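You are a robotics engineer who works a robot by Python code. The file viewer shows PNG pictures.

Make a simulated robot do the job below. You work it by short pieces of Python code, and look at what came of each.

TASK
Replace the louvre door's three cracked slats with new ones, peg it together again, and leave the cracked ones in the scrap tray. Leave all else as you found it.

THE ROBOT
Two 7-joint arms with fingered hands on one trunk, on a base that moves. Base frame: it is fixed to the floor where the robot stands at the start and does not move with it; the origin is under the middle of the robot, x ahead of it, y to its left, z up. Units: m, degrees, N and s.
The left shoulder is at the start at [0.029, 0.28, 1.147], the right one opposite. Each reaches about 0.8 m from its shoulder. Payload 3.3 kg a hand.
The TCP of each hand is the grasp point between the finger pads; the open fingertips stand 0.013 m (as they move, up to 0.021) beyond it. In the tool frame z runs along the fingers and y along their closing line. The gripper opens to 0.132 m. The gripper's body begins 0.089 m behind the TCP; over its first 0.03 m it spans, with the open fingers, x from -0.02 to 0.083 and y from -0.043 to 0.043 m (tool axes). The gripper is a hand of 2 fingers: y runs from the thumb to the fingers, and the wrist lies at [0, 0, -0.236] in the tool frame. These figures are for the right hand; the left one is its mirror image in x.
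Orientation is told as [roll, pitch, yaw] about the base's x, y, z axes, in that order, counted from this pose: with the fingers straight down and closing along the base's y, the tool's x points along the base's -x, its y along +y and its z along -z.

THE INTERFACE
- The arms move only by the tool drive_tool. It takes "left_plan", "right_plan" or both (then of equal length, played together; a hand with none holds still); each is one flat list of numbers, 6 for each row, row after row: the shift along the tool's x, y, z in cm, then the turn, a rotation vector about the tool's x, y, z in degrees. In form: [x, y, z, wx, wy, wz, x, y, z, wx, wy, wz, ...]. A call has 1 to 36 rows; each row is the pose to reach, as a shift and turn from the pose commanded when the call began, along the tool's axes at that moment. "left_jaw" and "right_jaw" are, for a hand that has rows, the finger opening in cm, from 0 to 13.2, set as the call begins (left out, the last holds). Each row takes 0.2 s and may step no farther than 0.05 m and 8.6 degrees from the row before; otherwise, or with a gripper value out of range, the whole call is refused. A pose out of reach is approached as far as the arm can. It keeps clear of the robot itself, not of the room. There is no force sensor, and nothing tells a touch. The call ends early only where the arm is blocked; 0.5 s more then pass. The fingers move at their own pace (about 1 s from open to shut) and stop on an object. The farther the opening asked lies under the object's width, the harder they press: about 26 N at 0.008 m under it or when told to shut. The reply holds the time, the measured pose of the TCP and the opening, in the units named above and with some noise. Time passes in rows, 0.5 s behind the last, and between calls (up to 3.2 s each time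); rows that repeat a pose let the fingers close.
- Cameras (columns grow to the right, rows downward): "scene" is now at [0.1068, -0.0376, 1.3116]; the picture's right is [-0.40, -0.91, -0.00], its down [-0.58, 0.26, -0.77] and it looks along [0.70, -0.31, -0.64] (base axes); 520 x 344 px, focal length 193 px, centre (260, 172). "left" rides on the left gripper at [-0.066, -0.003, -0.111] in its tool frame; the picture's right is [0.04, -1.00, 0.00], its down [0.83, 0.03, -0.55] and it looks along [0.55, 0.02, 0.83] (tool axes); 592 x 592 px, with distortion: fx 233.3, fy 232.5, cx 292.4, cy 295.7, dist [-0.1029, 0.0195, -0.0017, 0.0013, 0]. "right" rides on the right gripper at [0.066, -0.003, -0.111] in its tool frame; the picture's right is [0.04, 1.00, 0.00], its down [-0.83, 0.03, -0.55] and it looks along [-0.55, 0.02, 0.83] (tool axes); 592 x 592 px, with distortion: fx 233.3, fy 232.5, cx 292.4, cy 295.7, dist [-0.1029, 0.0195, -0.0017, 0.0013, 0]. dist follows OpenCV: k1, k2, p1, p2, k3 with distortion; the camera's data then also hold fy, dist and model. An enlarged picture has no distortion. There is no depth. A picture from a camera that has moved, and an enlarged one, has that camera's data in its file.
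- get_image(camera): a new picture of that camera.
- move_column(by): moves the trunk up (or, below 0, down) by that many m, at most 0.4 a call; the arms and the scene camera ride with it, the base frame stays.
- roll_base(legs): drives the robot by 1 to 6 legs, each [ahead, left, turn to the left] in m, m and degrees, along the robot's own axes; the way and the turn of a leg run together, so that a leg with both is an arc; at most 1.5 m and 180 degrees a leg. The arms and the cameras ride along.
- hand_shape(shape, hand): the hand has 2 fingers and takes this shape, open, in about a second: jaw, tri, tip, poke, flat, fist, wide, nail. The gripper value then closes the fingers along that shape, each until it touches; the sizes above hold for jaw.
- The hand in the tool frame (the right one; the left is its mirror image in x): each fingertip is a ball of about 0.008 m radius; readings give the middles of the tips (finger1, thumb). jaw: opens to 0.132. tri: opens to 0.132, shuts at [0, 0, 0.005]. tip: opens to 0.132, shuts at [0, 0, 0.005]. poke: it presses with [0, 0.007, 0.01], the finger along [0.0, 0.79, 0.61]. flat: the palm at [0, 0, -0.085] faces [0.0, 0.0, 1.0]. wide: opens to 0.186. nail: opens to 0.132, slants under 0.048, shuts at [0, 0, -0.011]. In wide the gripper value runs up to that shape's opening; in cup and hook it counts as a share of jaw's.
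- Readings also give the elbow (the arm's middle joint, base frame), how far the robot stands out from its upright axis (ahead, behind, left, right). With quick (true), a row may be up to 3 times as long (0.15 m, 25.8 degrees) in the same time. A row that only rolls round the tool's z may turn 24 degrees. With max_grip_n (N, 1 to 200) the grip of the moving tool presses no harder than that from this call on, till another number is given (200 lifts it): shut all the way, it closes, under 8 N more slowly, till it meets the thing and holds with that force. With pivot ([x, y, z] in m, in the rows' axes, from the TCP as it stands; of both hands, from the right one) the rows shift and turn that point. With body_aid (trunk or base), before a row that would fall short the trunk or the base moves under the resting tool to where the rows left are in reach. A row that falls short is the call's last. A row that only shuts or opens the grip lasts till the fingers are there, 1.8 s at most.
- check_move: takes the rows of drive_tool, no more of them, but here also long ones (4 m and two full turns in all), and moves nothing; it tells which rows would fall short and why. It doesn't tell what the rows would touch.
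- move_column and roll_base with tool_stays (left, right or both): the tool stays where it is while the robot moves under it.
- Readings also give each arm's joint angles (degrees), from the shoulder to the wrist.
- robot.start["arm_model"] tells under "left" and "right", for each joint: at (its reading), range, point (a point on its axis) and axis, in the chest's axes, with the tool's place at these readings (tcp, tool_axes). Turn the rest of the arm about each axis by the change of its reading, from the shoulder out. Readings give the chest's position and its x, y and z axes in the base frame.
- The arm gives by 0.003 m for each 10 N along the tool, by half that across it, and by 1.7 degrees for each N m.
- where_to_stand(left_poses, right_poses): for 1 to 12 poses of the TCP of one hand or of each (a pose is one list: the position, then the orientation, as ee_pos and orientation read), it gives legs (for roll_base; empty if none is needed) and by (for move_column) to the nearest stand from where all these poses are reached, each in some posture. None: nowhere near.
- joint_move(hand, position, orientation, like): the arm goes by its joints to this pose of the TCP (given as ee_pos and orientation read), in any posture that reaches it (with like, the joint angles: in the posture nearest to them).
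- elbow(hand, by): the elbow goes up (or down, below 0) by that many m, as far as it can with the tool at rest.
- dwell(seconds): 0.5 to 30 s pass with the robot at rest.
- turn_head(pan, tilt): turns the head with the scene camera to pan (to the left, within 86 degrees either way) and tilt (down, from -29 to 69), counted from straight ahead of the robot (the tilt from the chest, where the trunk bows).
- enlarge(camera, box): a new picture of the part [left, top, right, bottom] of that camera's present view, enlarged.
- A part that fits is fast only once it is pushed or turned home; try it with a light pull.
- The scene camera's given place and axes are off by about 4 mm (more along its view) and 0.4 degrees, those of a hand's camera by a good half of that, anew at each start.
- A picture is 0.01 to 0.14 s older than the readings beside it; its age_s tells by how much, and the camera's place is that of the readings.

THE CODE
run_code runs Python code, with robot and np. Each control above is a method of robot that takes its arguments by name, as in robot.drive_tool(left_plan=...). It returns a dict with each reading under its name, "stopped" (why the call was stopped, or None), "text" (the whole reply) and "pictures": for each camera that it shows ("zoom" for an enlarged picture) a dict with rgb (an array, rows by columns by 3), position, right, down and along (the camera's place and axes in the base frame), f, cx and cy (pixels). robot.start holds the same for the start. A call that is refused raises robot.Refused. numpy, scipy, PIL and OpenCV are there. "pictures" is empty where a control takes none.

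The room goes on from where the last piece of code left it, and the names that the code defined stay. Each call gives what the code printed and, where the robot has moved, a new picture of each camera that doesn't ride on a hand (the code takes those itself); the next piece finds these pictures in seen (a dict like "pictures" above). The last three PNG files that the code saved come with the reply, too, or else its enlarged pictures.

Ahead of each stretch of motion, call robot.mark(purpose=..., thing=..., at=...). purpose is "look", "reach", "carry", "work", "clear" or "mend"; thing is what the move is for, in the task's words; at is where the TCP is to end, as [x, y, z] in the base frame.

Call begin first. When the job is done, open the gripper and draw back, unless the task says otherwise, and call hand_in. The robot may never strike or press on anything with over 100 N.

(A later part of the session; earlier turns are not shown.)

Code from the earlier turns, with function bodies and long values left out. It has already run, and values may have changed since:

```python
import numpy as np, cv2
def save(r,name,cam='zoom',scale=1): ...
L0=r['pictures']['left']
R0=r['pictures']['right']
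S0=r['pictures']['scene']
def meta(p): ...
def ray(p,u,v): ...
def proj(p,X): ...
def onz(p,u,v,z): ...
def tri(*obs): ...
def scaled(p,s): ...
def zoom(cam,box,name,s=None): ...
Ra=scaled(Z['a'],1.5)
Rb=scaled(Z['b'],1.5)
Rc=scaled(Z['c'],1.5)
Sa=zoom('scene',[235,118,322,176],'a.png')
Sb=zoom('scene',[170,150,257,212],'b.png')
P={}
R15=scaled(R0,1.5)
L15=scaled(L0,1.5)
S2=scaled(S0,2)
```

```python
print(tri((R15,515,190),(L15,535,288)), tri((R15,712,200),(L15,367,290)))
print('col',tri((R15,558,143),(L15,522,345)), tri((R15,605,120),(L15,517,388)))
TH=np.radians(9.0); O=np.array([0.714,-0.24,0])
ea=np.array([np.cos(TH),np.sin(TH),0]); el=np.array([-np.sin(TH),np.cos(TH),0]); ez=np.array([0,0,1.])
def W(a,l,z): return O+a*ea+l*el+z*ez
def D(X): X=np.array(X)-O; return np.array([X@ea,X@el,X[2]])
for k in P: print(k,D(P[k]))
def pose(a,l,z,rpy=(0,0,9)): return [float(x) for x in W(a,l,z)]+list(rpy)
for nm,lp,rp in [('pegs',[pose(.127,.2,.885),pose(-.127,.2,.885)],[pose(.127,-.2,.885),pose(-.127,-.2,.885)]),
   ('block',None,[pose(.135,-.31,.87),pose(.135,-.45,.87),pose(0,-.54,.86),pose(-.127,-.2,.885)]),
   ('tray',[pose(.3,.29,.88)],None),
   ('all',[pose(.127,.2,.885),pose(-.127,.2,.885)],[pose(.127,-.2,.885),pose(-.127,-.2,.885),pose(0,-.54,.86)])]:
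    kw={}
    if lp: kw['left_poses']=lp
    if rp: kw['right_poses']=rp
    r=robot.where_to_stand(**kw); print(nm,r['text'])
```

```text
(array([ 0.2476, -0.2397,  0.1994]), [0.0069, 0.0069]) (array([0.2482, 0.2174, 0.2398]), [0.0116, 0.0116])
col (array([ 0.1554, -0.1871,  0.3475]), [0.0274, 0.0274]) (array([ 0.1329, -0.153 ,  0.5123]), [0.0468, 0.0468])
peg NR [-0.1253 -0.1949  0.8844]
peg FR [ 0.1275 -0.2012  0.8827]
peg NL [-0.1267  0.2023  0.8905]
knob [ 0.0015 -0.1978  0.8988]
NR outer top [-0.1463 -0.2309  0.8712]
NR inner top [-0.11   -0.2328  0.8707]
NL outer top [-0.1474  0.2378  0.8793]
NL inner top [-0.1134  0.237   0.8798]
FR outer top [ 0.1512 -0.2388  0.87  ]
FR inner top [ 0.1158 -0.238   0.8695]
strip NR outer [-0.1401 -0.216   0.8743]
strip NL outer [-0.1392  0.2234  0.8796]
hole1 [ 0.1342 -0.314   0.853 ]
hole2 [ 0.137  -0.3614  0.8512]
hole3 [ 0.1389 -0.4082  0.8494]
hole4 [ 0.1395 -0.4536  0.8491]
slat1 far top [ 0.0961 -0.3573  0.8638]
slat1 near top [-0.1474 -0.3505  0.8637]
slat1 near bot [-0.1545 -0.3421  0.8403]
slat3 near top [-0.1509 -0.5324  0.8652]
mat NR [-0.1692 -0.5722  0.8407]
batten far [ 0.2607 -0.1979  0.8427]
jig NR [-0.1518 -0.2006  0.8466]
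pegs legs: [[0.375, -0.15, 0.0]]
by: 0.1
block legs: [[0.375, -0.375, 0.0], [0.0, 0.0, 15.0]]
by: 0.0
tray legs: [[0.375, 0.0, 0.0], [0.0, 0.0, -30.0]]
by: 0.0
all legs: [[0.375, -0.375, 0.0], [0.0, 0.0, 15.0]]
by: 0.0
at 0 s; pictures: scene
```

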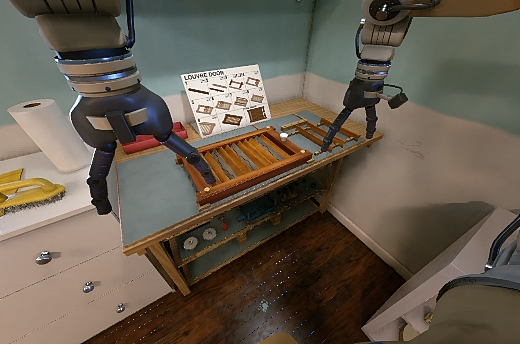

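```python
from scipy.spatial.transform import Rotation as Rot
from scipy.optimize import least_squares
AM=robot.start['arm_model']
R00=np.diag([-1.,1,-1])
def rpy2R(rpy): return Rot.from_euler('xyz',rpy,degrees=True).as_matrix()@R00
def R2rpy(R): return Rot.from_matrix(R@R00.T).as_euler('xyz',degrees=True)
def rotm(ax,deg):
    ax=np.array(ax,float); ax/=np.linalg.norm(ax); return Rot.from_rotvec(ax*np.radians(deg)).as_matrix()
def rod(ax,t):
    K=np.array([[0,-ax[2],ax[1]],[ax[2],0,-ax[0]],[-ax[1],ax[0],0]]); return np.eye(3)+np.sin(t)*K+(1-np.cos(t))*K@K
for h in AM:
    m=AM[h]; m['P']=np.array(m['point']); m['A']=np.array(m['axis'])/np.linalg.norm(m['axis'],axis=1)[:,None]
def fk(h,q,full=False):
    m=AM[h]; R=np.eye(3); t=np.zeros(3); pts=[]; axs=[]
    for i in range(7):
        p=m['P'][i]; pts.append(R@p+t); axs.append(R@m['A'][i])
        Ri=rod(m['A'][i],np.radians(q[i]-m['at'][i])); t=t+R@(p-Ri@p); R=R@Ri
    X=R@np.array(m['tcp'])+t; Rt=R@np.array(m['tool_axes']).T
    return (X,Rt,np.array(pts),np.array(axs)) if full else (X,Rt)
CH0=np.array(robot.start['chest position']); CR0=np.array(robot.start['chest axes']).T
for h in AM:
    X,R=fk(h,robot.start[h+'_joint angles']); print(CH0+CR0@X, robot.start[h+'_ee_pos'],R2rpy(CR0@R))
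def chest(a,l,dz=0,head=9.):
    Rz=rotm(ez,head); return W(a,l,0)+Rz@(CH0+[0,0,dz]), Rz@CR0
def ik(h,X,R,ch,q0=None,wq=0.0,n=1):
    c,CR=ch; Xc=CR.T@(X-c); Rc_=CR.T@R; m=AM[h]; rg=np.array(m['range']); lo=rg[:,0]+2; hi=rg[:,1]-2
    best=None
    for k in range(n):
        qs=np.array(m['at'] if q0 is None else q0,float) if k==0 else lo+np.random.rand(7)*(hi-lo)
        qs=np.clip(qs,lo+.1,hi-.1); qr=qs.copy()
        def f(q):
            x,r=fk(h,q); return np.r_[(x-Xc)*100,Rot.from_matrix(r@Rc_.T).as_rotvec()*20,(q-qr)*1e-3]
        s=least_squares(f,qs,bounds=(lo,hi),max_nfev=60)
        e=np.linalg.norm(s.fun[:6])
        if best is None or e<best[0]: best=(e,s.x)
        if e<0.05: break
    return best
# tool orientation from finger direction and closing axis
def Rzy(z,y):
    z=np.array(z,float); z/=np.linalg.norm(z); y=np.array(y,float); y=y-z*(y@z); y/=np.linalg.norm(y); return np.c_[np.cross(y,z),y,z]
def Rtilt(yaw,tilt):  # yaw from bench-ahead; fingers tilt toward the yawed ahead
    return rotm(ez,9+yaw)@rotm([0,1,0],-tilt)@R00
import time
t0=time.time()
for l0 in [0.0,0.1,0.2]:
  for dz in [0,0.08]:
    ch=chest(-0.37,l0,dz); out=[]
    for tilt in [0,20,35]:
      row=[]
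      for (a,l) in [(.127,.2),(-.127,.2),(.127,-.2),(-.127,-.2),(.135,-.314),(.137,-.454)]:
        yaw=np.degrees(np.arctan2(l-(l0-.28),a+.34))
        e,q=ik('right',W(a,l,.885),Rtilt(yaw,tilt),ch); row.append(round(e,1))
      out.append(row)
    print(l0,dz,out)
print(time.time()-t0)
```

```text
[0.3423 0.024  1.1095] [0.3468, 0.0198, 1.1069] [ 0.0124 -0.1087 -0.0319]
[ 0.3939 -0.4107  1.062 ] [0.3978, -0.4145, 1.059] [-0.0085 -0.1325 -0.0016]
0.0 0 [[np.float64(31.1), np.float64(27.8), np.float64(6.9), np.float64(1.8), np.float64(3.4), np.float64(1.7)], [np.float64(28.1), np.float64(24.7), np.float64(3.2), np.float64(6.0), np.float64(0.0), np.float64(0.0)], [np.float64(26.5), np.float64(23.1), np.float64(1.6), np.float64(9.8), np.float64(0.0), np.float64(0.0)]]
0.0 0.08 [[np.float64(33.7), np.float64(30.4), np.float64(9.0), np.float64(3.6), np.float64(5.2), np.float64(3.2)], [np.float64(31.2), np.float64(27.8), np.float64(5.9), np.float64(5.0), np.float64(2.0), np.float64(0.0)], [np.float64(29.9), np.float64(26.5), np.float64(4.9), np.float64(7.2), np.float64(1.3), np.float64(0.0)]]
0.1 0 [[np.float64(23.8), np.float64(20.3), np.float64(3.4), np.float64(1.3), np.float64(1.8), np.float64(2.3)], [np.float64(20.6), np.float64(16.9), np.float64(0.0), np.float64(6.6), np.float64(0.0), np.float64(0.0)], [np.float64(18.8), np.float64(15.2), np.float64(0.0), np.float64(10.5), np.float64(0.0), np.float64(0.0)]]
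0.1 0.08 [[np.float64(26.4), np.float64(22.8), np.float64(5.2), np.float64(0.0), np.float64(3.3), np.float64(4.1)], [np.float64(23.7), np.float64(20.0), np.float64(2.1), np.float64(4.7), np.float64(0.0), np.float64(0.0)], [np.float64(22.4), np.float64(18.8), np.float64(1.5), np.float64(6.6), np.float64(0.0), np.float64(0.0)]]
0.2 0 [[np.float64(17.3), np.float64(13.4), np.float64(1.5), np.float64(0.0), np.float64(1.9), np.float64(4.5)], [np.float64(13.7), np.float64(10.2), np.float64(0.0), np.float64(4.6), np.float64(0.0), np.float64(0.0)], [np.float64(11.8), np.float64(8.9), np.float64(0.0), np.float64(8.4), np.float64(0.0), np.float64(0.0)]]
0.2 0.08 [[np.float64(19.8), np.float64(15.8), np.float64(3.0), np.float64(0.0), np.float64(3.3), np.float64(6.9)], [np.float64(16.8), np.float64(13.0), np.float64(0.0), np.float64(2.6), np.float64(0.0), np.float64(2.9)], [np.float64(15.5), np.float64(12.0), np.float64(0.0), np.float64(5.2), np.float64(0.0), np.float64(1.1)]]
15.337940216064453
at 0 s; pictures: none, as the robot has not moved
```

```python
def rodv(ax,t):
    K=np.array([[0,-ax[2],ax[1]],[ax[2],0,-ax[0]],[-ax[1],ax[0],0]]); return np.eye(3)+np.sin(t)[:,None,None]*K+(1-np.cos(t))[:,None,None]*(K@K)
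def fkv(h,Q):
    m=AM[h]; n=len(Q); R=np.tile(np.eye(3),(n,1,1)); t=np.zeros((n,3)); pts=[];axs=[]
    for i in range(7):
        p=m['P'][i]; pts.append(R@p+t); axs.append(R@m['A'][i])
        Ri=rodv(m['A'][i],np.radians(Q[:,i]-m['at'][i])); t=t+np.einsum('nij,nj->ni',R,p-Ri@p); R=R@Ri
    return R@np.array(m['tcp'])+t, R@np.array(m['tool_axes']).T, np.stack(pts,1), np.stack(axs,1)
def ikv(h,Xc,Rc,Q,it=60,marg=2):
    rg=np.array(AM[h]['range']); lo=rg[:,0]+marg; hi=rg[:,1]-marg; Q=np.clip(Q,lo,hi)
    for k in range(it):
        x,r,p,a=fkv(h,Q)
        e=np.c_[Xc-x,0.2*Rot.from_matrix(Rc@r.transpose(0,2,1)).as_rotvec()]
        J=np.concatenate([np.cross(a,x[:,None]-p),0.2*a],2).transpose(0,2,1)
        for rep in range(2):
            dq=np.einsum('nji,nj->ni',J,np.linalg.solve(J@J.transpose(0,2,1)+1e-4*np.eye(6),e[...,None])[...,0])
            blk=((Q<=lo+1e-6)&(dq<0))|((Q>=hi-1e-6)&(dq>0)); J=J*(~blk)[:,None,:]
        dq=np.degrees(dq); s=np.maximum(1,np.abs(dq).max(1)/20); Q=np.clip(Q+dq/s[:,None],lo,hi)
    x,r,p,a=fkv(h,Q); e=np.c_[Xc-x,0.2*Rot.from_matrix(Rc@r.transpose(0,2,1)).as_rotvec()]
    return np.linalg.norm(e,axis=1),Q
def ikall(h,X,R,ch,n=40,q0=None):
    c,CR=ch; rg=np.array(AM[h]['range']); Q=rg[:,0]+np.random.rand(n,7)*(rg[:,1]-rg[:,0]); Q[0]=AM[h]['at'] if q0 is None else q0
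    e,Q=ikv(h,CR.T@(X-c),CR.T@R,Q); return e,Q
def reachmap(h,Rf,z,dz=0,As=np.arange(0.2,0.71,0.05),Ls=np.arange(0.6,-0.71,-0.1),q0=None):
    # robot-frame map; '#' from given posture, '+' any posture
    c=CH0+[0,0,dz]; n=16
    G=np.array([[a,l,z] for a in As for l in Ls]); rg=np.array(AM[h]['range'])
    Q=rg[:,0]+np.random.rand(len(G),n,7)*(rg[:,1]-rg[:,0]); Q[:,0]=AM[h]['at'] if q0 is None else q0
    Xc=np.repeat((G-c)@CR0,n,0); e,Q=ikv(h,Xc,CR0.T@Rf,Q.reshape(-1,7),it=50); e=e.reshape(len(As),len(Ls),n)
    print('     '+' '.join('%4.1f'%l for l in Ls))
    for i in range(len(As))[::-1]:
        print('%.2f '%As[i]+' '.join('   #' if e[i,j,0]<.001 else '   +' if e[i,j].min()<.001 else '%4d'%(e[i,j].min()*100) for j in range(len(Ls))))
t0=time.time()
for h in ['right','left']:
  for tilt in [0,25]:
    print(h,tilt); reachmap(h,rotm([0,1,0],-tilt)@R00,.885)
print(time.time()-t0)
```

```text
right 0
      0.6  0.5  0.4  0.3  0.2  0.1  0.0 -0.1 -0.2 -0.3 -0.4 -0.5 -0.6 -0.7
0.70   47   44   32   33   19   15   12   10    9    8    9   11   14   18
0.65   46   37   29   23   17   12    9   12    4    4    5    8   11   17
0.60   45   36   28   21   15   10    6    5    1    0    1    4    8   13
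0.55   45   40   26   19   13    8    4    3    0    +    +    0    4    9
0.50   42   34   25   18   13    7    2    +    +    +    +    +    0    6
0.45   37   32   26   17   12    8    0    +    +    +    #    #    #    3
0.40   41   37   22   16   10    3    +    +    +    #    #    #    #    +
0.35   36   32   25   18    8    2    +    +    +    #    #    #    #    #
0.30   35   31   23   17   11    2    +    +    +    #    #    #    #    #
0.25   37   29   23   18    8    2    +    +    0    0    #    #    #    #
0.20   43   28   21   15   10    3   10    +    3    4    1    #    #    #
right 25
      0.6  0.5  0.4  0.3  0.2  0.1  0.0 -0.1 -0.2 -0.3 -0.4 -0.5 -0.6 -0.7
0.70   44   36   29   23   16   11    6    3    1    1    1    4    8   14
0.65   42   34   26   22   15   11    3    +    +    +    +    0    5    9
0.60   40   33   24   20   13    7    0    +    +    +    +    +    1    7
0.55   40   31   25   15    9    7    +    +    +    +    #    #    #    4
0.50   37   30   22   14   10    3    +    +    +    #    #    #    #    +
0.45   42   28   22   15    8    2    0    +    +    #    #    #    #    #
0.40   39   31   20   14    8    2    +    +    +    #    #    #    #    #
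0.35   36   29   20   14    7    2    +    +    +    0    #    #    #    #
0.30   39   28   20   13    8    4    +    +    3    4    1    #    #    #
0.25   35   30   20   13    8    5    1    1    5    7    4    #    +    +
0.20   36   28   21   14    8    7    3    3   10   10    5    #    #    #
left 0
      0.6  0.5  0.4  0.3  0.2  0.1  0.0 -0.1 -0.2 -0.3 -0.4 -0.5 -0.6 -0.7
0.70   14   11    9    8    9   10   13   15   20   25   31   38   50   53
0.65   11    7    5    4    5    7   10   12   17   27   29   35   44   52
0.60    7    6    1    0    1    3    6   10   15   23   27   38   44   51
0.55    3    0    +    +    0    +    4    8   17   20   29   35   41   49
0.50    0    +    #    #    #    #    2    9   14   19   25   34   40   48
0.45    +    #    #    #    #    #    0    6   12   19   25   31   39   47
0.40    +    #    #    #    #    #    #    4   10   16   24   31   38   46
0.35    +    #    #    #    #    #    #    3   10   17   22   30   37   45
0.30    +    +    #    #    #    #    #    2    9   17   22   29   37   47
0.25    +    +    #    0    #    #    #    2    9   16   22   29   36   44
0.20    +    +    1    4    2    #    #    3    9   16   22   29   36   44
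left 25
      0.6  0.5  0.4  0.3  0.2  0.1  0.0 -0.1 -0.2 -0.3 -0.4 -0.5 -0.6 -0.7
0.70    8    4    2    1    1    3    6   10   17   21   28   35   43   51
0.65    4    0    #    #    #    +    4   10   13   19   25   35   41   49
0.60    0    #    #    #    #    #    0    5   11   17   24   31   40   48
0.55    #    #    #    #    #    #    #    4    9   16   22   30   38   46
0.50    #    #    #    #    #    #    #    4    9   15   22   29   37   45
0.45    +    #    #    #    #    #    #    2    9   14   21   29   36   45
0.40    +    #    #    #    #    #    #    2    8   15   21   28   36   44
0.35    #    #    #    0    #    #    #    2    8   14   20   27   35   44
0.30    +    +    1    4    2    #    #    4    8   15   20   27   35   47
0.25    +    +    4    7    7    0    1    5    8   14   20   27   43   43
0.20    +    0    6   10    9    2    3    7    9   15   20   27   35   43
9.517058849334717
at 0 s; pictures: none, as the robot has not moved
```

```python
QR2=np.array([148.0,-13.1,-112.3,69.7,-79.4,62.6,-102.6])
def feas(h,X,Rs,ch,n=12,marg=3):
    c,CR=ch; rg=np.array(AM[h]['range']); Q=rg[:,0]+np.random.rand(len(Rs),n,7)*(rg[:,1]-rg[:,0])
    Q[:,0]=QR2; Q[:,1]=AM['right']['at']
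    Rc=np.repeat(np.array([CR.T@R for R in Rs]),n,0)
    e,Q=ikv(h,CR.T@(X-c),Rc,Q.reshape(-1,7),it=40,marg=marg); return e.reshape(len(Rs),n),Q.reshape(len(Rs),n,7)
yaws=np.arange(-90,121,30)
T={'FL':(.127,.2),'NL':(-.127,.2),'FR':(.127,-.2),'NR':(-.127,-.2),'h1':(.135,-.314),'h2':(.137,-.361),'h4':(.137,-.454)}
t0=time.time()
for l0 in [0.1,0.2,0.3]:
  ch=chest(-0.37,l0,0.03)
  for tilt in [0,15,30]:
    s='l0 %.2f tilt %d '%(l0,tilt)
    for k,(a,l) in T.items():
        e,Q=feas('right',W(a,l,.89),[Rtilt(y,tilt) for y in yaws],ch)
        f1=((e<.001)&(Q[:,:,1]>60)).any(1); f2=((e<.001)&(Q[:,:,1]<=60)).any(1)
        s+=k+':'+''.join('B' if x and y else '1' if x else '2' if y else '.' for x,y in zip(f1,f2))+' '
    print(s)
print(time.time()-t0)
```

```text
l0 0.10 tilt 0 FL:........ NL:........ FR:22222222 NR:........ h1:22222222 h2:22222222 h4:222.2222 
l0 0.10 tilt 15 FL:........ NL:......22 FR:22.2B222 NR:.......1 h1:22BBBB22 h2:22BBBB22 h4:22BB22.. 
l0 0.10 tilt 30 FL:....222. NL:.....222 FR:2.2BBB22 NR:2.....BB h1:22BBBB2. h2:22BBB2.. h4:2BBBB... 
l0 0.20 tilt 0 FL:........ NL:22.22222 FR:.2222222 NR:B11BBBB1 h1:22222222 h2:22222222 h4:........ 
l0 0.20 tilt 15 FL:...2222. NL:....2222 FR:22BBBB22 NR:.....BB1 h1:22BBB22. h2:22BB22.. h4:.222.... 
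l0 0.20 tilt 30 FL:..222222 NL:.....222 FR:2.BBBB2. NR:.....BBB h1:22BBB2.. h2:2BBBB... h4:22BB.... 
l0 0.30 tilt 0 FL:22222222 NL:2..22222 FR:222.2222 NR:1BBB1B1B h1:........ h2:........ h4:........ 
l0 0.30 tilt 15 FL:22222222 NL:22.2..22 FR:22BBBB2. NR:BB1BBBBB h1:2222.... h2:.22..... h4:........ 
l0 0.30 tilt 30 FL:....2222 NL:.......2 FR:.2BBB2.. NR:B..BBBBB h1:2BBB2... h2:22B2.... h4:........ 
11.901449918746948
at 0 s; pictures: none, as the robot has not moved
```

```python
print(tri((R15,607,118),(L15,522,349)), tri((R15,693,48),(L15,517,389)), tri((R15,560,143),(L15,515,321)), tri((R15,645,80),(L15,510,368)))
for n,u,v in [('stage3 stripe',460,440),('stage3 R',509,444),('waist',460,470),('chest low',460,512),('chest lowR',590,520),('chest stripe',460,575)]:
    o,d=ray(L15,u,v); print(n,[ (z,(o+d*(z-o[2])/d[2])[:2].round(3)) for z in (0.65,0.75,0.85,0.95,1.05)])
A=zoom('left',[190,170,430,470],'a.png')
for u,v in [(250,150),(400,112),(600,72),(800,22)]: print(D(onz(L15,u,v,0.80)),D(onz(L15,u,v,0.82)))
for u,v in [(50,478),(300,450),(550,428),(850,402)]: print('R',D(onz(R15,u,v,0.80)),D(onz(R15,u,v,0.82)))
```

```text
(array([ 0.161 , -0.1548,  0.4668]), [0.0031, 0.0031]) (array([ 0.1247, -0.1199,  0.6038]), [0.0003, 0.0003]) (array([ 0.1698, -0.1733,  0.276 ]), [0.0009, 0.0009]) (array([ 0.1256, -0.1238,  0.501 ]), [0.0017, 0.0017])
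stage3 stripe [(0.65, array([ 0.042, -0.007])), (0.75, array([ 0.107, -0.003])), (0.85, array([0.173, 0.002])), (0.95, array([0.238, 0.006])), (1.05, array([0.303, 0.01 ]))]
stage3 R [(0.65, array([ 0.029, -0.103])), (0.75, array([ 0.096, -0.082])), (0.85, array([ 0.164, -0.061])), (0.95, array([ 0.231, -0.039])), (1.05, array([ 0.299, -0.018]))]
waist [(0.65, array([-0.032, -0.007])), (0.75, array([ 0.047, -0.003])), (0.85, array([0.125, 0.002])), (0.95, array([0.203, 0.006])), (1.05, array([0.281, 0.011]))]
chest low [(0.65, array([-0.152, -0.006])), (0.75, array([-0.053, -0.002])), (0.85, array([0.047, 0.002])), (0.95, array([0.146, 0.007])), (1.05, array([0.245, 0.011]))]
chest lowR [(0.65, array([-0.195, -0.312])), (0.75, array([-0.088, -0.254])), (0.85, array([ 0.019, -0.196])), (0.95, array([ 0.126, -0.138])), (1.05, array([ 0.232, -0.08 ]))]
chest stripe [(0.65, array([-0.388, -0.005])), (0.75, array([-0.247, -0.001])), (0.85, array([-0.106,  0.003])), (0.95, array([0.035, 0.007])), (1.05, array([0.175, 0.011]))]
[-0.1535  0.4713  0.8   ] [-0.1585  0.4632  0.82  ]
[-0.159  0.32   0.8  ] [-0.1637  0.3191  0.82  ]
[-0.1634  0.1361  0.8   ] [-0.1679  0.144   0.82  ]
[-0.1661 -0.0296  0.8   ] [-0.1705 -0.0138  0.82  ]
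R [-0.168  -0.7552  0.8   ] [-0.1808 -0.7207  0.82  ]
R [-0.1735 -0.3252  0.8   ] [-0.1861 -0.3139  0.82  ]
R [-0.1691 -0.0023  0.8   ] [-0.1819 -0.0083  0.82  ]
R [-0.1625  0.4066  0.8   ] [-0.1756  0.3786  0.82  ]
at 0 s; pictures: a.png
```

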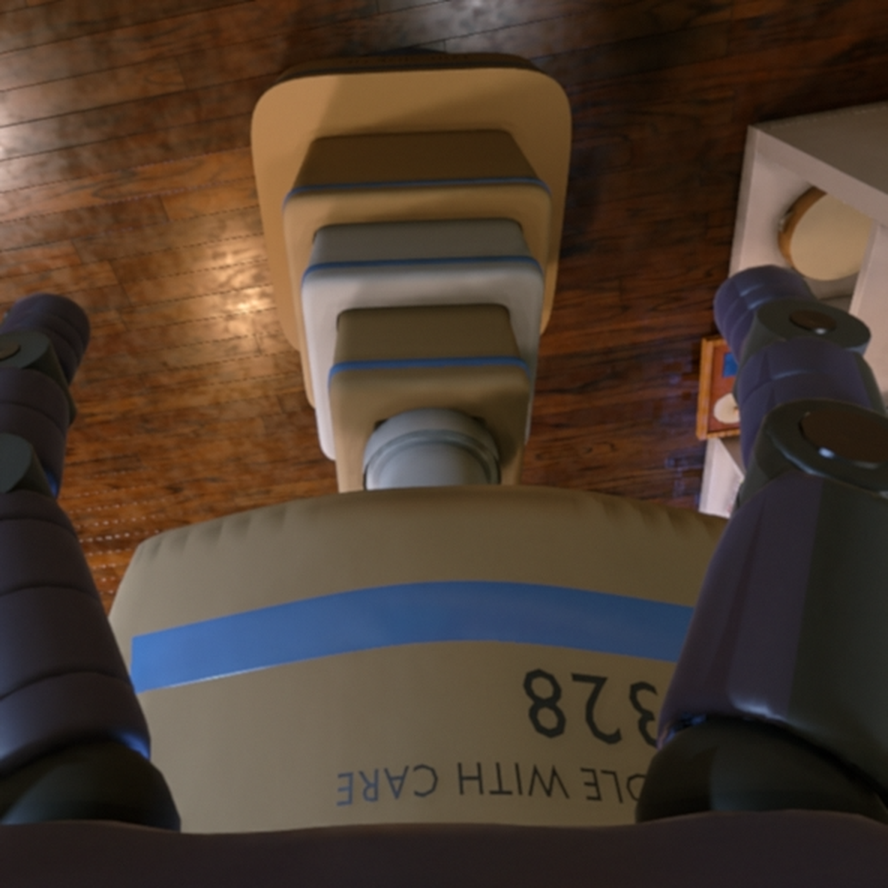

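```python
yaws=np.array([-60,0,60,120])
t0=time.time()
for a0,l0,dl,dz in [(-.36,.22,0,0.0),(-.36,.22,0,0.06),(-.34,.22,0,0.06),(-.34,.22,0,0.12),(-.37,.16,15,0.06),(-.37,.16,15,0.12),(-.39,.13,25,0.06),(-.39,.13,25,0.12),(-.38,.1,30,0.09)]:
    ch=chest(a0,l0,dz,9+dl)
    s='%s '%((a0,l0,dl,dz),)
    for k,(a,l) in T.items():
        e,Q=feas('right',W(a,l,.89),[Rtilt(y,0) for y in yaws],ch,n=24)
        f1=((e<.001)&(Q[:,:,1]>60)).any(1); f2=((e<.001)&(Q[:,:,1]<=60)).any(1)
        s+=k+':'+''.join('B' if x and y else '1' if x else '2' if y else '.' for x,y in zip(f1,f2))+' '
    print(s)
ch=chest(-.37,.16,0.06,24)
for k,(a,l) in T.items():
    e,Q=feas('right',W(a,l,.89),[Rtilt(20,0)],ch,n=60)
    Qs=Q[0][e[0]<.001]; print(k,len(Qs))
    seenq=[]
    for q in Qs:
        if any(np.abs(q-s).max()<40 for s in seenq): continue
        seenq.append(q); print('   ',q.round(0),'elbow',fk('right',q,True)[2][3].round(2))
```

```text
(-0.36, 0.22, 0, 0.0) FL:.... NL:2222 FR:2222 NR:BBBB h1:2222 h2:2222 h4:.... 
(-0.36, 0.22, 0, 0.06) FL:.... NL:2222 FR:2222 NR:1BBB h1:2222 h2:2222 h4:.... 
(-0.34, 0.22, 0, 0.06) FL:.... NL:2222 FR:2222 NR:BBBB h1:2222 h2:2222 h4:.... 
(-0.34, 0.22, 0, 0.12) FL:.... NL:.222 FR:2222 NR:BBBB h1:2222 h2:2222 h4:.... 
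(-0.37, 0.16, 15, 0.06) FL:2222 NL:2222 FR:BBBB NR:.... h1:BBBB h2:BBBB h4:2222 
(-0.37, 0.16, 15, 0.12) FL:2222 NL:2222 FR:BBBB NR:.... h1:BBBB h2:B2BB h4:2222 
(-0.39, 0.13, 25, 0.06) FL:2222 NL:2222 FR:BBBB NR:.... h1:BBBB h2:BBBB h4:BBBB 
(-0.39, 0.13, 25, 0.12) FL:2222 NL:2222 FR:BBBB NR:.... h1:BBBB h2:BBBB h4:BBBB 
(-0.38, 0.1, 30, 0.09) FL:2222 NL:2222 FR:BBBB NR:.... h1:BBBB h2:BBBB h4:BBBB 
FL 11
    [  96.  -15. -116.   30.  -79.   25.   41.] elbow [ 0.29 -0.18  0.02]
NL 9
    [ 98.  -8. -97. 111. -81.   2. 114.] elbow [ 0.3  -0.21  0.04]
FR 32
    [ 111.   59. -123.   87.  -74.   10.   22.] elbow [ 0.18 -0.52  0.05]
    [-55. 128.  29.  91. -56.  19.  30.] elbow [ 0.19 -0.5   0.09]
    [123.  10. 143.  95.  30.  26.  71.] elbow [ 0.27 -0.35  0.14]
    [103.  -2. 110.  88.  71.  12.  90.] elbow [ 0.3  -0.29  0.06]
NR 0
h1 33
    [ 118.   62. -140.   68.  -68.   21.    0.] elbow [ 0.16 -0.53  0.05]
    [-54. 123.  20.  73. -55.  28.   9.] elbow [ 0.17 -0.52  0.08]
    [-51. 143. -22.  80.  -2.  38.  41.] elbow [ 0.21 -0.46  0.12]
    [107.  21. 117.  70.  64.  23.  82.] elbow [ 0.27 -0.41  0.07]
    [124.  30. 144.  79.  21.  37.  55.] elbow [ 0.23 -0.44  0.12]
h2 38
    [ 115.   61. -144.   55.  -67.   28.  -10.] elbow [ 0.17 -0.52  0.05]
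    [-57. 123.  17.  62. -53.  35.   1.] elbow [ 0.17 -0.52  0.07]
    [-54. 138. -24.  71.  -0.  44.  37.] elbow [ 0.2  -0.48  0.1 ]
    [ 98.  31. 106.  47.  79.  16.  96.] elbow [ 0.25 -0.45  0.03]
    [121.  37. 143.  69.  23.  42.  53.] elbow [ 0.22 -0.47  0.1 ]
h4 12
    [ 70.  48.  18.  13.  45. -88. 169.] elbow [ 0.2  -0.5  -0.04]
    [  60.   56.   30.   19.  -44.  -92. -112.] elbow [ 0.16 -0.53 -0.05]
    [  50.   47.   30.   39.   15. -102. -163.] elbow [ 0.18 -0.5  -0.1 ]
at 0 s; pictures: none, as the robot has not moved
```

```python
def famerr(h,Xs,Rs,ch,n=8,marg=4,seeds=None):
    c,CR=ch; rg=np.array(AM[h]['range']); m=len(Xs)
    S=np.array([[100,-10,-110,60,-75,15,60],[115,50,-130,80,-70,15,20],[130,0,-120,100,-70,20,60],[150,20,-130,120,-70,30,60],[90,10,-100,30,-70,0,60],[130,70,-130,120,-70,0,30]],float) if seeds is None else np.array(seeds,float)
    Q=np.tile(S,(m,1)); n=len(S)
    e,Q=ikv(h,np.repeat((np.array(Xs)-c)@CR,n,0),np.repeat(np.array([CR.T@R for R in Rs]),n,0),Q,it=40,marg=marg)
    e=e.reshape(m,n); Q=Q.reshape(m,n,7); i=e.argmin(1); return e[np.arange(m),i],Q[np.arange(m),i]
T['h3']=(.137,-.408)
res=[]
t0=time.time()
for a0 in [-.34,-.37,-.40]:
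 for l0 in [.10,.15,.20,.25]:
  for dl in [0,8,16,24]:
   for dz in [0,.08,.16]:
    ch=chest(a0,l0,dz,9+dl)
    e,Q=famerr('right',[W(a,l,.90) for a,l in T.values()],[Rtilt(20,0)]*8,ch)
    res.append((e.sum(),a0,l0,dl,dz,(e*1000).round(0)))
res.sort(key=lambda x:x[0]); print(list(T))
for r_ in res[:14]: print(r_[1:])
print(time.time()-t0)
```

```text
['FL', 'NL', 'FR', 'NR', 'h1', 'h2', 'h4', 'h3']
(-0.34, 0.2, 24, 0.16, array([0., 0., 0., 2., 0., 0., 0., 0.]))
(-0.37, 0.2, 24, 0.16, array([ 0.,  0.,  0.,  0.,  0.,  0., 10.,  0.]))
(-0.4, 0.15, 24, 0.16, array([0., 0., 0., 4., 0., 0., 8., 0.]))
(-0.37, 0.15, 16, 0.16, array([0., 0., 0., 7., 0., 0., 7., 0.]))
(-0.37, 0.15, 24, 0.16, array([ 0.,  0.,  0., 15.,  0.,  0.,  0.,  0.]))
(-0.34, 0.15, 16, 0.16, array([ 0.,  0.,  0., 20.,  0.,  0.,  0.,  0.]))
(-0.34, 0.15, 24, 0.16, array([ 0.,  0.,  0., 25.,  0.,  0.,  0.,  0.]))
(-0.4, 0.1, 24, 0.16, array([12.,  0.,  0., 18.,  0.,  0.,  0.,  0.]))
(-0.37, 0.1, 24, 0.16, array([ 0.,  0.,  0., 31.,  0.,  0.,  0.,  0.]))
(-0.34, 0.25, 24, 0.16, array([ 0.,  0.,  0.,  0.,  0.,  0., 35.,  0.]))
(-0.37, 0.1, 16, 0.16, array([20.,  0.,  0., 18.,  0.,  0.,  0.,  0.]))
(-0.4, 0.1, 16, 0.16, array([30.,  0.,  0.,  3.,  0.,  0.,  6.,  0.]))
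(-0.34, 0.1, 24, 0.16, array([ 0.,  0.,  0., 43.,  0.,  0.,  0.,  0.]))
(-0.4, 0.2, 24, 0.16, array([ 0.,  0.,  0.,  0.,  0.,  0., 32., 11.]))
17.564250707626343
at 0 s; pictures: none, as the robot has not moved
```

```python
res=[]
for a0 in [-.35,-.37,-.39]:
 for l0 in [.15,.18,.21]:
  for dl in [16,21,26]:
   for dz in [.14,.18,.22]:
    ch=chest(a0,l0,dz,9+dl)
    Xs=[W(a,l,z) for z in (.885,.93) for a,l in T.values()]
    e,Q=famerr('right',Xs,[Rtilt(20,0)]*16,ch,marg=6)
    e=e.reshape(2,8).max(0)
    res.append((e.sum(),a0,l0,dl,dz,(e*1000).round(0),Q[:8]))
res.sort(key=lambda x:x[0]); print(list(T))
for r_ in res[:10]: print(r_[1:6])
print(res[0][6].round(0))
for q in res[0][6]: print(fk('right',q,True)[2][3].round(2))
```

```text
['FL', 'NL', 'FR', 'NR', 'h1', 'h2', 'h4', 'h3']
(-0.37, 0.15, 26, 0.22, array([0., 0., 0., 5., 0., 0., 4., 0.]))
(-0.35, 0.15, 21, 0.22, array([0., 0., 0., 9., 0., 0., 0., 0.]))
(-0.37, 0.15, 21, 0.22, array([0., 0., 0., 2., 0., 0., 8., 0.]))
(-0.35, 0.15, 26, 0.22, array([ 0.,  0.,  0., 11.,  0.,  0.,  0.,  0.]))
(-0.35, 0.18, 26, 0.22, array([ 0.,  0.,  0.,  0.,  0.,  0., 15.,  0.]))
(-0.35, 0.18, 21, 0.22, array([ 0.,  0.,  0.,  0.,  0.,  0., 19.,  0.]))
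(-0.35, 0.18, 26, 0.18, array([ 0.,  0.,  0., 21.,  0.,  0.,  0.,  0.]))
(-0.37, 0.18, 26, 0.18, array([ 0.,  0.,  0., 15.,  0.,  0.,  7.,  0.]))
(-0.39, 0.15, 26, 0.18, array([ 0.,  0.,  0., 21.,  0.,  0.,  2.,  0.]))
(-0.39, 0.15, 26, 0.22, array([ 0.,  0.,  0.,  0.,  0.,  0., 24.,  0.]))
[[  85.   -1. -140.   51.  -44.   22.   72.]
 [  84.   -9. -128.  100.  -55.  -14.  114.]
 [  92.   66. -141.   85.  -39.    3.   27.]
 [  67.   91. -141.  131.  -18.  -39.   17.]
 [  87.   73. -141.   67.  -36.   17.   10.]
 [  81.   72. -141.   56.  -32.   26.    6.]
 [  43.   63. -134.   12.    0.   58.   25.]
 [  69.   70. -140.   41.  -24.   39.    7.]]
[ 0.3  -0.25 -0.04]
[ 0.3  -0.21 -0.04]
[ 0.15 -0.54 -0.01]
[ 0.02 -0.57 -0.02]
[ 0.12 -0.55 -0.03]
[ 0.12 -0.55 -0.04]
[ 0.1  -0.53 -0.12]
[ 0.12 -0.55 -0.06]
at 0 s; pictures: none, as the robot has not moved
```

```python
ST={}
def upd(r):
    for k,v in r.items():
        if k not in('text','pictures'): ST[k]=v
    if r.get('stopped'): print('STOPPED:',r['stopped'])
    return r
def show(*hs):
    for h in hs: print(h,ST[h+'_ee_pos'],'D',D(ST[h+'_ee_pos']),ST[h+'_orientation'],'grip',ST[h+'_grip_width'],'q',ST[h+'_joint angles'])
upd(robot.start)
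robot.mark(purpose='reach',thing='far left peg of the louvre door',at=[float(x) for x in W(.127,.2,1.02)])
r=upd(robot.move_column(by=0.2)); print(r['text'])
```

```text
clock: 2.8
left_ee_pos: [0.3463, 0.0203, 1.3059]
left_orientation: [0.2, 0.1, 0.1]
left_grip_width: 0.1319
left_shape: jaw
left_fingertips: [[0.0003, 0.0738, 0.0041], [-0.0008, -0.0753, 0.0047]]
left_joint angles: [151.9, -12.9, -123.7, 75.6, -55.1, 69.6, -87.7]
left_elbow: [0.1659, 0.1928, 1.5794]
right_ee_pos: [0.3986, -0.4148, 1.2591]
right_orientation: [0.0, 0.3, -0.1]
right_grip_width: 0.1318
right_shape: jaw
right_fingertips: [[0.0007, 0.0742, 0.0046], [0.0, -0.0742, 0.0057]]
right_joint angles: [-33.4, 146.6, 35.0, 80.9, -83.5, 45.8, 27.5]
right_elbow: [0.179, -0.4274, 1.5406]
trunk travel left (down, up): [-0.628, 0.132]
robot x, y, heading: [-0.0016, 0.0022, -0.1]
stands out: [0.446, 0.28, 0.34, 0.504]
chest position: [0.0054, -0.0027, 1.3439]
chest axes: [[1.0, 0.0, -0.0065], [0.0, 1.0, 0.0018], [0.0065, -0.0018, 1.0]]
head pan, tilt: [-23.9, 39.4]
at 3 s; pictures: scene
```

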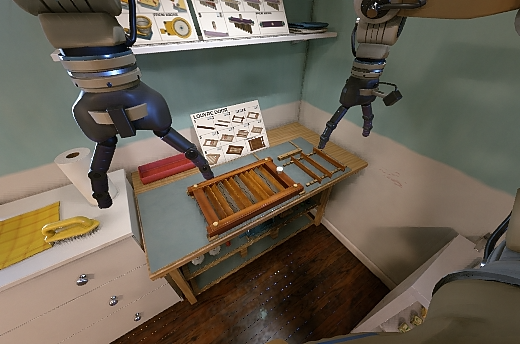

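```python
S1=seen['scene']; print(meta(S1))
Sd=zoom('scene',[180,150,320,243],'a.png')
Se=zoom('scene',[130,135,230,200],'b.png')
Rd=zoom('right',[200,240,440,420],'c.png')
```

```text
{'position': array([ 0.0955, -0.0379,  1.5097]), 'right': array([-0.4044, -0.9146, -0.0003]), 'down': array([-0.5833,  0.2582, -0.7701]), 'along': array([ 0.7044, -0.3113, -0.6379]), 'f': 192.7, 'cx': 260.0, 'cy': 172.0, 'age_s': 0.023}
at 3 s; pictures: a.png, b.png, c.png
```

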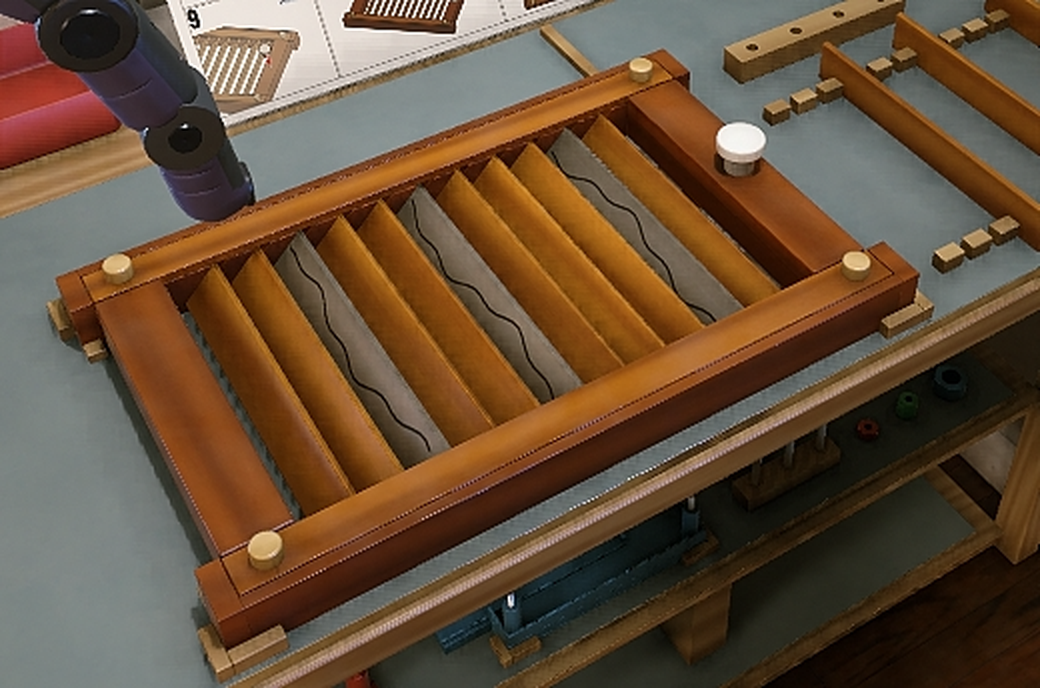

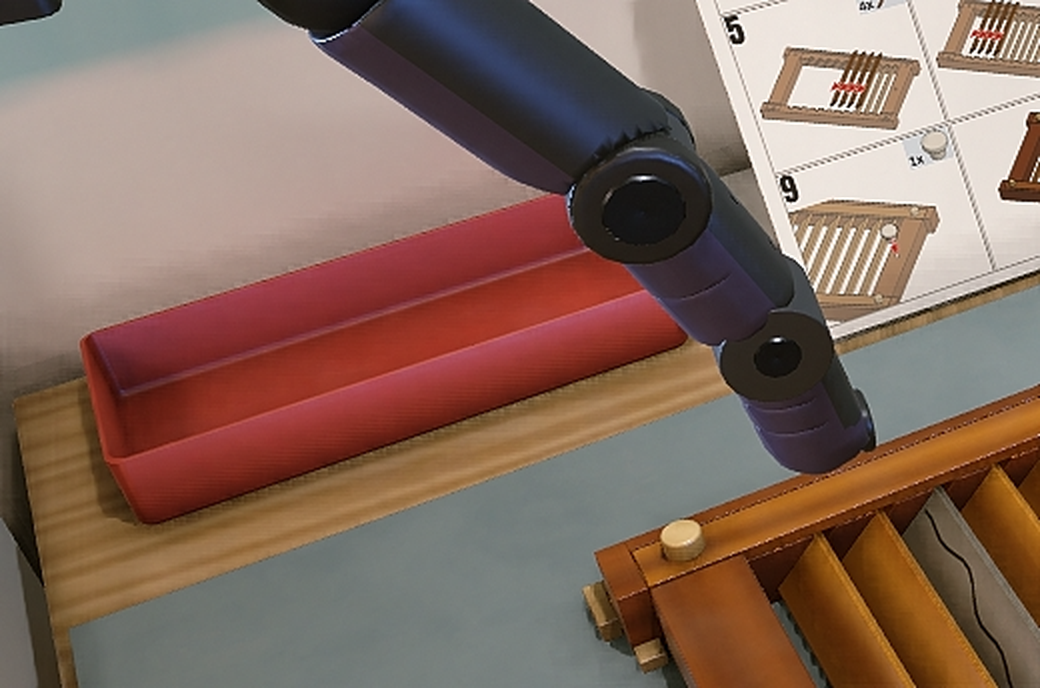

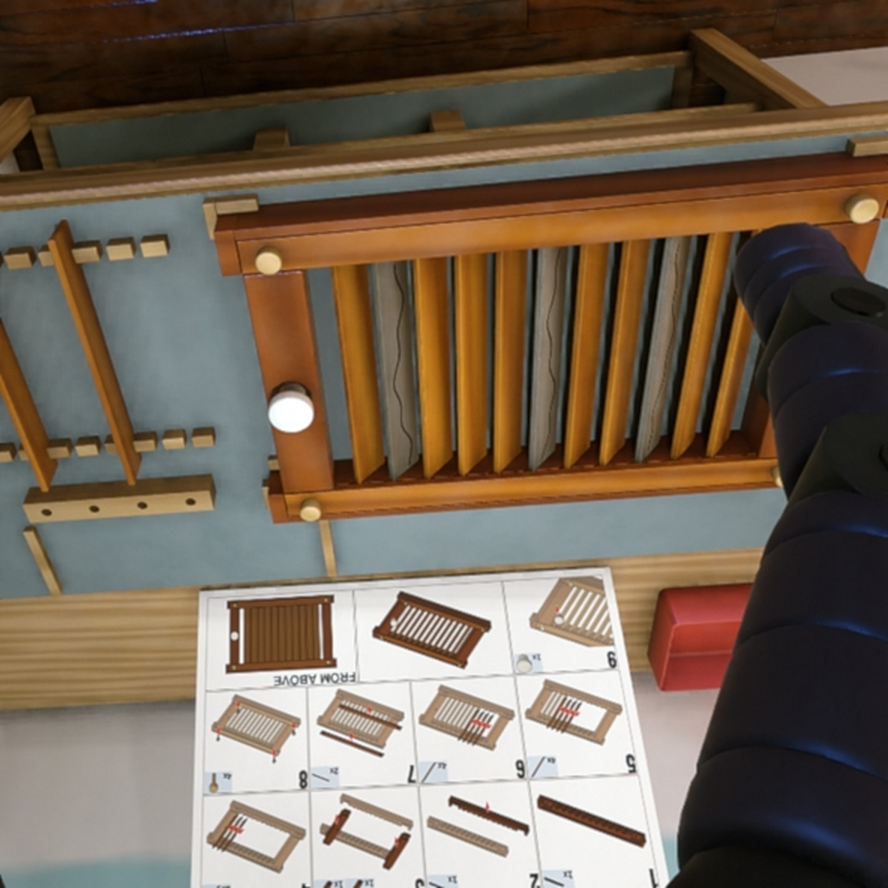

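```python
OBS=[]  # (name, cam, pic, u, v, sigma_px)
def ob(cam,p,sig=1.5,**kw):
    for k,(u,v) in kw.items(): OBS.append((k,cam,p,u,v,sig))
ob('scene',Sa,pNR=(807,394),pFR=(396,103),knob=(585,199),NRo=(923,425),NRi=(853,375),FRo=(437,90),FRi=(485,124),h1=(598,98),h2=(677,73),h3=(753,50),h4=(826,27))
ob('scene',Sb,pNL=(449,436),NLo=(358,563),NLi=(320,485),FLo=(98,48),FLi=(119,96))
ob('right',Ra,pNR=(227,305),pFR=(335,779),knob=(288,622),NRo=(93,231),NRi=(117,322),FRo=(252,789),FRi=(238,739))
ob('right',Rb,pNL=(698,316),NLo=(824,226),NLi=(773,318))
ob('right',Rc,h1=(794,579),h2=(717,584),h3=(642,588),h4=(569,593))
ob('scene',Sd,pNR=(857,261),pFR=(641,66),pFL=(117,264),pNL=(265,544),knob=(741,139),NRo=(919,274),NRi=(882,242),FRo=(662,49),FRi=(690,72),NLo=(217,620),NLi=(195,569),FLo=(56,279),FLi=(69,313),h1=(752,47),h2=(796,31))
ob('scene',Se,pFL=(682,532),FLo=(595,553),FLi=(615,602))
ob('right',Rd,pNR=(267,263),pFR=(310,513),pNL=(864,210),knob=(290,413),NRo=(214,232),NRi=(222,275),FRo=(273,523),FRi=(268,496),h1=(191,502),h2=(143,505),h3=(95,509),h4=(47,512))
CAL={c:np.zeros(6) for c in('scene','right','left')}
def cor(p,cam,c=None):
    c=CAL[cam] if c is None else c
    M=np.c_[p['right'],p['down'],p['along']]; U,_,Vt=np.linalg.svd(M); M=U@Vt
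    q=dict(p); q['position']=np.array(p['position'])+M@c[:3]; M2=M@Rot.from_rotvec(c[3:]).as_matrix()
    q['right'],q['down'],q['along']=M2.T; return q
PT={}
def BA(extra=None,verbose=True,vs=(0.0003,0.0008)):
    names=sorted({o[0] for o in OBS}); cams=list(CAL)
    views={}
    for o in OBS: views.setdefault((o[1],)+tuple(np.round(o[2]['position'],4)),len(views))
    for n in names:
        if n not in PT:
            oo=[(cor(o[2],o[1]),o[3],o[4]) for o in OBS if o[0]==n]
            PT[n]=tri(*oo)[0] if len({tuple(o[0]['position'].round(3)) for o in oo})>1 else onz(*oo[0],0.87)
    groups={}
    for i,o in enumerate(OBS): groups.setdefault(id(o[2]),[]).append(i)
    x0=np.r_[np.concatenate([CAL[c] for c in cams]),np.zeros(6*len(views)),np.concatenate([PT[n] for n in names])]; nv=18+6*len(views)
    sg={'scene':[.004,.004,.006,.007,.007,.007],'right':[.0024,.0024,.0035,.004,.004,.004],'left':[.0024,.0024,.0035,.004,.004,.004]}
    def f(x):
        C={c:x[6*i:6*i+6] for i,c in enumerate(cams)}; X=dict(zip(names,x[nv:].reshape(-1,3))); V=x[18:nv].reshape(-1,6); out=np.zeros((len(OBS),2))
        for g in groups.values():
            o=OBS[g[0]]; vi=views[(o[1],)+tuple(np.round(o[2]['position'],4))]
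            uv=proj(cor(o[2],o[1],C[o[1]]+V[vi]),np.array([X[OBS[i][0]] for i in g]))
            out[g]=(uv-np.array([OBS[i][3:5] for i in g]))/np.array([OBS[i][5] for i in g])[:,None]
        ex=extra(X) if extra else []
        return np.r_[out.ravel(),np.concatenate([C[c]/sg[c] for c in cams]),(V/np.repeat(vs,3)).ravel(),ex]
    s=least_squares(f,x0,x_scale=1e-3,loss='soft_l1',f_scale=2.)
    for i,c in enumerate(cams): CAL[c]=s.x[6*i:6*i+6]
    for n,X in zip(names,s.x[nv:].reshape(-1,3)): PT[n]=X
    res=s.fun[:2*len(OBS)].reshape(-1,2)
    cov=np.linalg.pinv(s.jac.T@s.jac); sd=np.sqrt(np.diag(cov))
    if verbose:
        print('rms',np.sqrt((res**2).mean()).round(2),'worst',[(OBS[i][0],OBS[i][1],res[i].round(1)) for i in np.argsort(-np.abs(res).max(1))[:4]])
        for i,c in enumerate(cams): print(c,(CAL[c][:3]*1e3).round(1),np.degrees(CAL[c][3:]).round(2),'sd',(sd[6*i:6*i+3]*1e3).round(1))
        for i,n in enumerate(names): print(n,D(PT[n]),(sd[nv+3*i:nv+3*i+3]*1e3).round(1))
    return s
def level(X):
    ex=[]
    for grp in (['NRo','NRi','FRo','FRi','NLo','NLi','FLo','FLi'],['pNR','pFR','pNL','pFL'],['h1','h2','h3','h4']):
        z=np.array([X[n][2] for n in grp if n in X]); ex+=list((z-z.mean())/0.0002)
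    return ex
BA(level)
print('shelf',tri((scaled(S1,2),674,70),(S2,600,2)))
```

```text
rms 0.55 worst [('pFR', 'scene', array([0.5, 2.4])), ('pFR', 'right', array([-0. ,  2.4])), ('pNR', 'scene', array([0.3, 1.5])), ('NLi', 'right', array([-0.9, -1.2]))]
scene [  0.5   0.9 -10.3] [-0.49  0.27  0.15] sd [2.8 2.5 3.9]
right [-0.4  0.6  2.5] [ 0.01  0.03 -0.03] sd [2.2 2.2 3.4]
left [-0.  0.  0.] [ 0. -0.  0.] sd [2.4 2.4 3.5]
FLi [0.1083 0.2358 0.8734] [3.9 3.3 3.3]
FLo [0.1429 0.2339 0.8734] [4.1 3.4 3.3]
FRi [ 0.1012 -0.2346  0.8734] [3.8 3.1 3.3]
FRo [ 0.1365 -0.2354  0.8734] [4.  3.2 3.3]
NLi [-0.1115  0.2389  0.8735] [3.2 2.9 3.3]
NLo [-0.1459  0.2398  0.8733] [3.1 2.9 3.3]
NRi [-0.119  -0.2307  0.8734] [3.2 2.7 3.3]
NRo [-0.1543 -0.2295  0.8734] [3.1 2.7 3.3]
h1 [ 0.1154 -0.307   0.8592] [4.2 3.3 3.5]
h2 [ 0.1146 -0.3509  0.8593] [4.3 3.4 3.5]
h3 [ 0.1138 -0.3945  0.8593] [4.4 3.5 3.5]
h4 [ 0.1131 -0.4378  0.8593] [4.5 3.7 3.5]
knob [-0.0096 -0.196   0.9012] [3.5 2.8 3.4]
pFL [0.1216 0.1983 0.885 ] [3.9 3.3 3.3]
pFR [ 0.1147 -0.1991  0.885 ] [3.8 3.1 3.3]
pNL [-0.1254  0.2034  0.885 ] [3.1 2.8 3.3]
pNR [-0.1323 -0.1947  0.885 ] [3.1 2.6 3.3]
shelf (array([ 0.5194, -0.3564,  1.401 ]), [0.0851, 0.0851])
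at 3 s; pictures: none, as the robot has not moved
```

```python
def setframe():
    global O,TH,ea,el,HD
    c=np.mean([PT[n] for n in('pFL','pFR','pNL','pNR')],0); 
    v=(PT['pFL']-PT['pFR']+PT['pNL']-PT['pNR']+PT['NLo']-PT['NRo']+PT['FLo']-PT['FRo']); TH=np.arctan2(-v[0],v[1]); HD=np.degrees(TH)
    O=np.array([c[0],c[1],0]); ea=np.array([np.cos(TH),np.sin(TH),0]); el=np.array([-np.sin(TH),np.cos(TH),0]); print(O,HD)
setframe()
def Rtilt(yaw,tilt): return rotm(ez,HD+yaw)@rotm([0,1,0],-tilt)@R00
CH1=np.array(ST['chest position'])-[-0.0016,0.0022,0]; CR1=np.array(ST['chest axes']).T
def chest(a,l,dl=0,dz=0):
    Rz=rotm(ez,HD+dl); return W(a,l,0)+Rz@(CH1+[0,0,dz]), Rz@CR1
for a0,l0,dl in [(-.355,.15,23),(-.36,.16,24),(-.35,.16,24)]:
    ch=chest(a0,l0,dl); nm=['pFL','pNL','pFR','pNR','h1','h2','h3','h4']
    for z in (.885,.935):
        e,Q=famerr('right',[np.r_[PT[n][:2],z] for n in nm],[Rtilt(45,0)]*8,ch,marg=4); print((e*1e3).round(0))
print(Q.round(0))
SP=(-.355,.155,24)
Xr=rotm(ez,-(HD+SP[2]))@(np.r_[PT['pFL'][:2],1.0]-W(SP[0],SP[1],0)); print(Xr)
e,Q=famerr('right',[np.r_[PT['pFL'][:2],1.0]],[Rtilt(45,0)],chest(*SP)); print(e,Q)
```

```text
[ 0.7084 -0.2389  0.    ] 8.052868196649078
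[0. 0. 0. 0. 0. 0. 0. 0.]
[ 0.  0.  0. 19.  0.  0.  0.  0.]
[0. 0. 0. 0. 0. 0. 0. 0.]
[ 0.  0.  0. 14.  0.  0.  0.  0.]
[0. 0. 0. 0. 0. 0. 0. 0.]
[ 0.  0.  0. 17.  0.  0.  0.  0.]
[[  93.    3. -129.   68.  -55.   16.   48.]
 [  80.   -5. -106.  110.  -79.  -15.   93.]
 [  79.   78. -102.   97.  -67.   -5.   -3.]
 [   9.  104.  -79.  140.  -23.  -30.   -5.]
 [  78.   86. -104.   81.  -64.    3.  -25.]
 [ 110.   85. -143.   73.  -58.   11.  -31.]
 [ 104.   83. -143.   61.  -55.   19.  -38.]
 [  93.   79. -143.   47.  -49.   32.  -41.]]
[ 0.455 -0.155  1.   ]
[0.] [[ 105.7825    2.0778 -135.3886   74.9515  -49.3886   25.86     55.0176]]
at 3 s; pictures: none, as the robot has not moved
```

```python
robot.mark(purpose='clear',thing='left hand out of the right hand\'s way',at=[0.36,0.24,1.10])
r=upd(robot.joint_move(hand='left',position=[0.36,0.24,1.10],orientation=[0,0,90])); show('left'); print(ST['left_elbow'])
robot.mark(purpose='reach',thing='far left peg of the louvre door',at=[float(PT['pFL'][0]),float(PT['pFL'][1]),1.0])
r=upd(robot.joint_move(hand='right',position=[0.445,-0.16,1.02],orientation=[0,0,21],like=[100,2,-125,78,-58,20,50])); show('right'); print(ST['right_elbow'],ST['clock'],ST['stands out'],ST['chest position'])
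```

```text
left [0.3622, 0.239, 1.0977] D [-0.2759  0.5217  1.0977] [-0.1, -0.2, 89.9] grip 0.1319 q [120.7, 30.6, -120.2, 114.5, -67.0, 17.8, -9.6]
[0.2547, 0.4066, 1.4695]
right [0.4453, -0.1606, 1.0209] D [-0.2496  0.1144  1.0209] [0.3, -0.1, 20.9] grip 0.1319 q [103.8, 9.4, -121.0, 79.2, -63.6, 18.2, 49.5]
[0.307, -0.3036, 1.3985] 9.9 [0.489, 0.28, 0.478, 0.376] [0.0066, 0.0017, 1.3449]
at 10 s; pictures: scene
```

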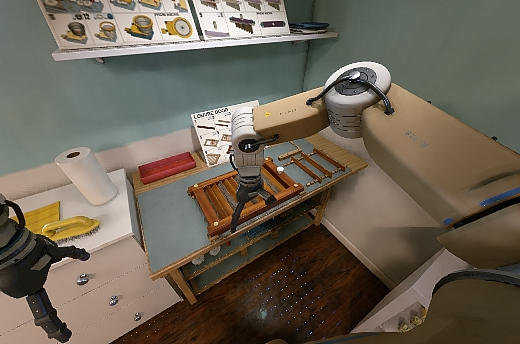

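```python
Sf=zoom('scene',[125,140,215,198],'a.png')
Rg=zoom('right',[130,230,430,470],'b.png')
def leg_to(a,l,dl):
    x,y,h=ST['robot x, y, heading']; tgt=W(a,l,0); d=rotm(ez,-h)@(tgt-[x,y,0]); t=np.radians(HD+dl-h)
    k=1 if abs(t)<1e-4 else (t/2)/np.sin(t/2)
    v=rotm(ez,-np.degrees(t)/2)@d*k
    return [float(v[0]),float(v[1]),float(np.degrees(t))]
def base():
    x,y,h=ST['robot x, y, heading']; print('base',D([x,y,0])[:2],round(h-HD,1),ST['robot x, y, heading'])
lg=leg_to(*SP); print(lg)
r=upd(robot.roll_base(legs=[lg])); base(); show('right','left'); print(r['text'])
```

```text
[0.28977930564134224, -0.22771476819780187, 32.15286819664908]
base [-0.3504  0.1634] 24.5 [0.3386, -0.1262, 32.6]
right [0.7985, -0.0256, 1.02] D [0.1191 0.1986 1.02  ] [0.3, -0.1, 53.3] grip 0.1319 q [103.8, 9.4, -121.0, 79.2, -63.7, 18.3, 49.5]
left [0.5146, 0.2687, 1.0988] D [-0.1208  0.5297  1.0988] [-0.1, 0.0, 122.4] grip 0.1319 q [121.2, 30.8, -120.0, 114.8, -67.2, 18.3, -9.4]
clock: 12.9
left_ee_pos: [0.5146, 0.2687, 1.0988]
left_orientation: [-0.1, 0.0, 122.4]
left_grip_width: 0.1319
left_shape: jaw
left_fingertips: [[0.0003, 0.0738, 0.0041], [-0.0008, -0.0753, 0.0047]]
left_joint angles: [121.2, 30.8, -120.0, 114.8, -67.2, 18.3, -9.4]
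left_elbow: [0.3321, 0.3505, 1.4673]
right_ee_pos: [0.7985, -0.0256, 1.02]
right_orientation: [0.3, -0.1, 53.3]
right_grip_width: 0.1319
right_shape: jaw
right_fingertips: [[0.0007, 0.0742, 0.0046], [0.0, -0.0742, 0.0057]]
right_joint angles: [103.8, 9.4, -121.0, 79.2, -63.7, 18.3, 49.5]
right_elbow: [0.7596, -0.2198, 1.3997]
trunk travel left (down, up): [-0.626, 0.135]
robot x, y, heading: [0.3386, -0.1262, 32.6]
stands out: [0.489, 0.29, 0.479, 0.375]
chest position: [0.3407, -0.1242, 1.3446]
chest axes: [[0.8448, 0.5351, -0.007], [-0.5351, 0.8448, -0.0009], [0.0055, 0.0045, 1.0]]
head pan, tilt: [-23.9, 39.4]
at 13 s; pictures: scene, a.png, b.png
```

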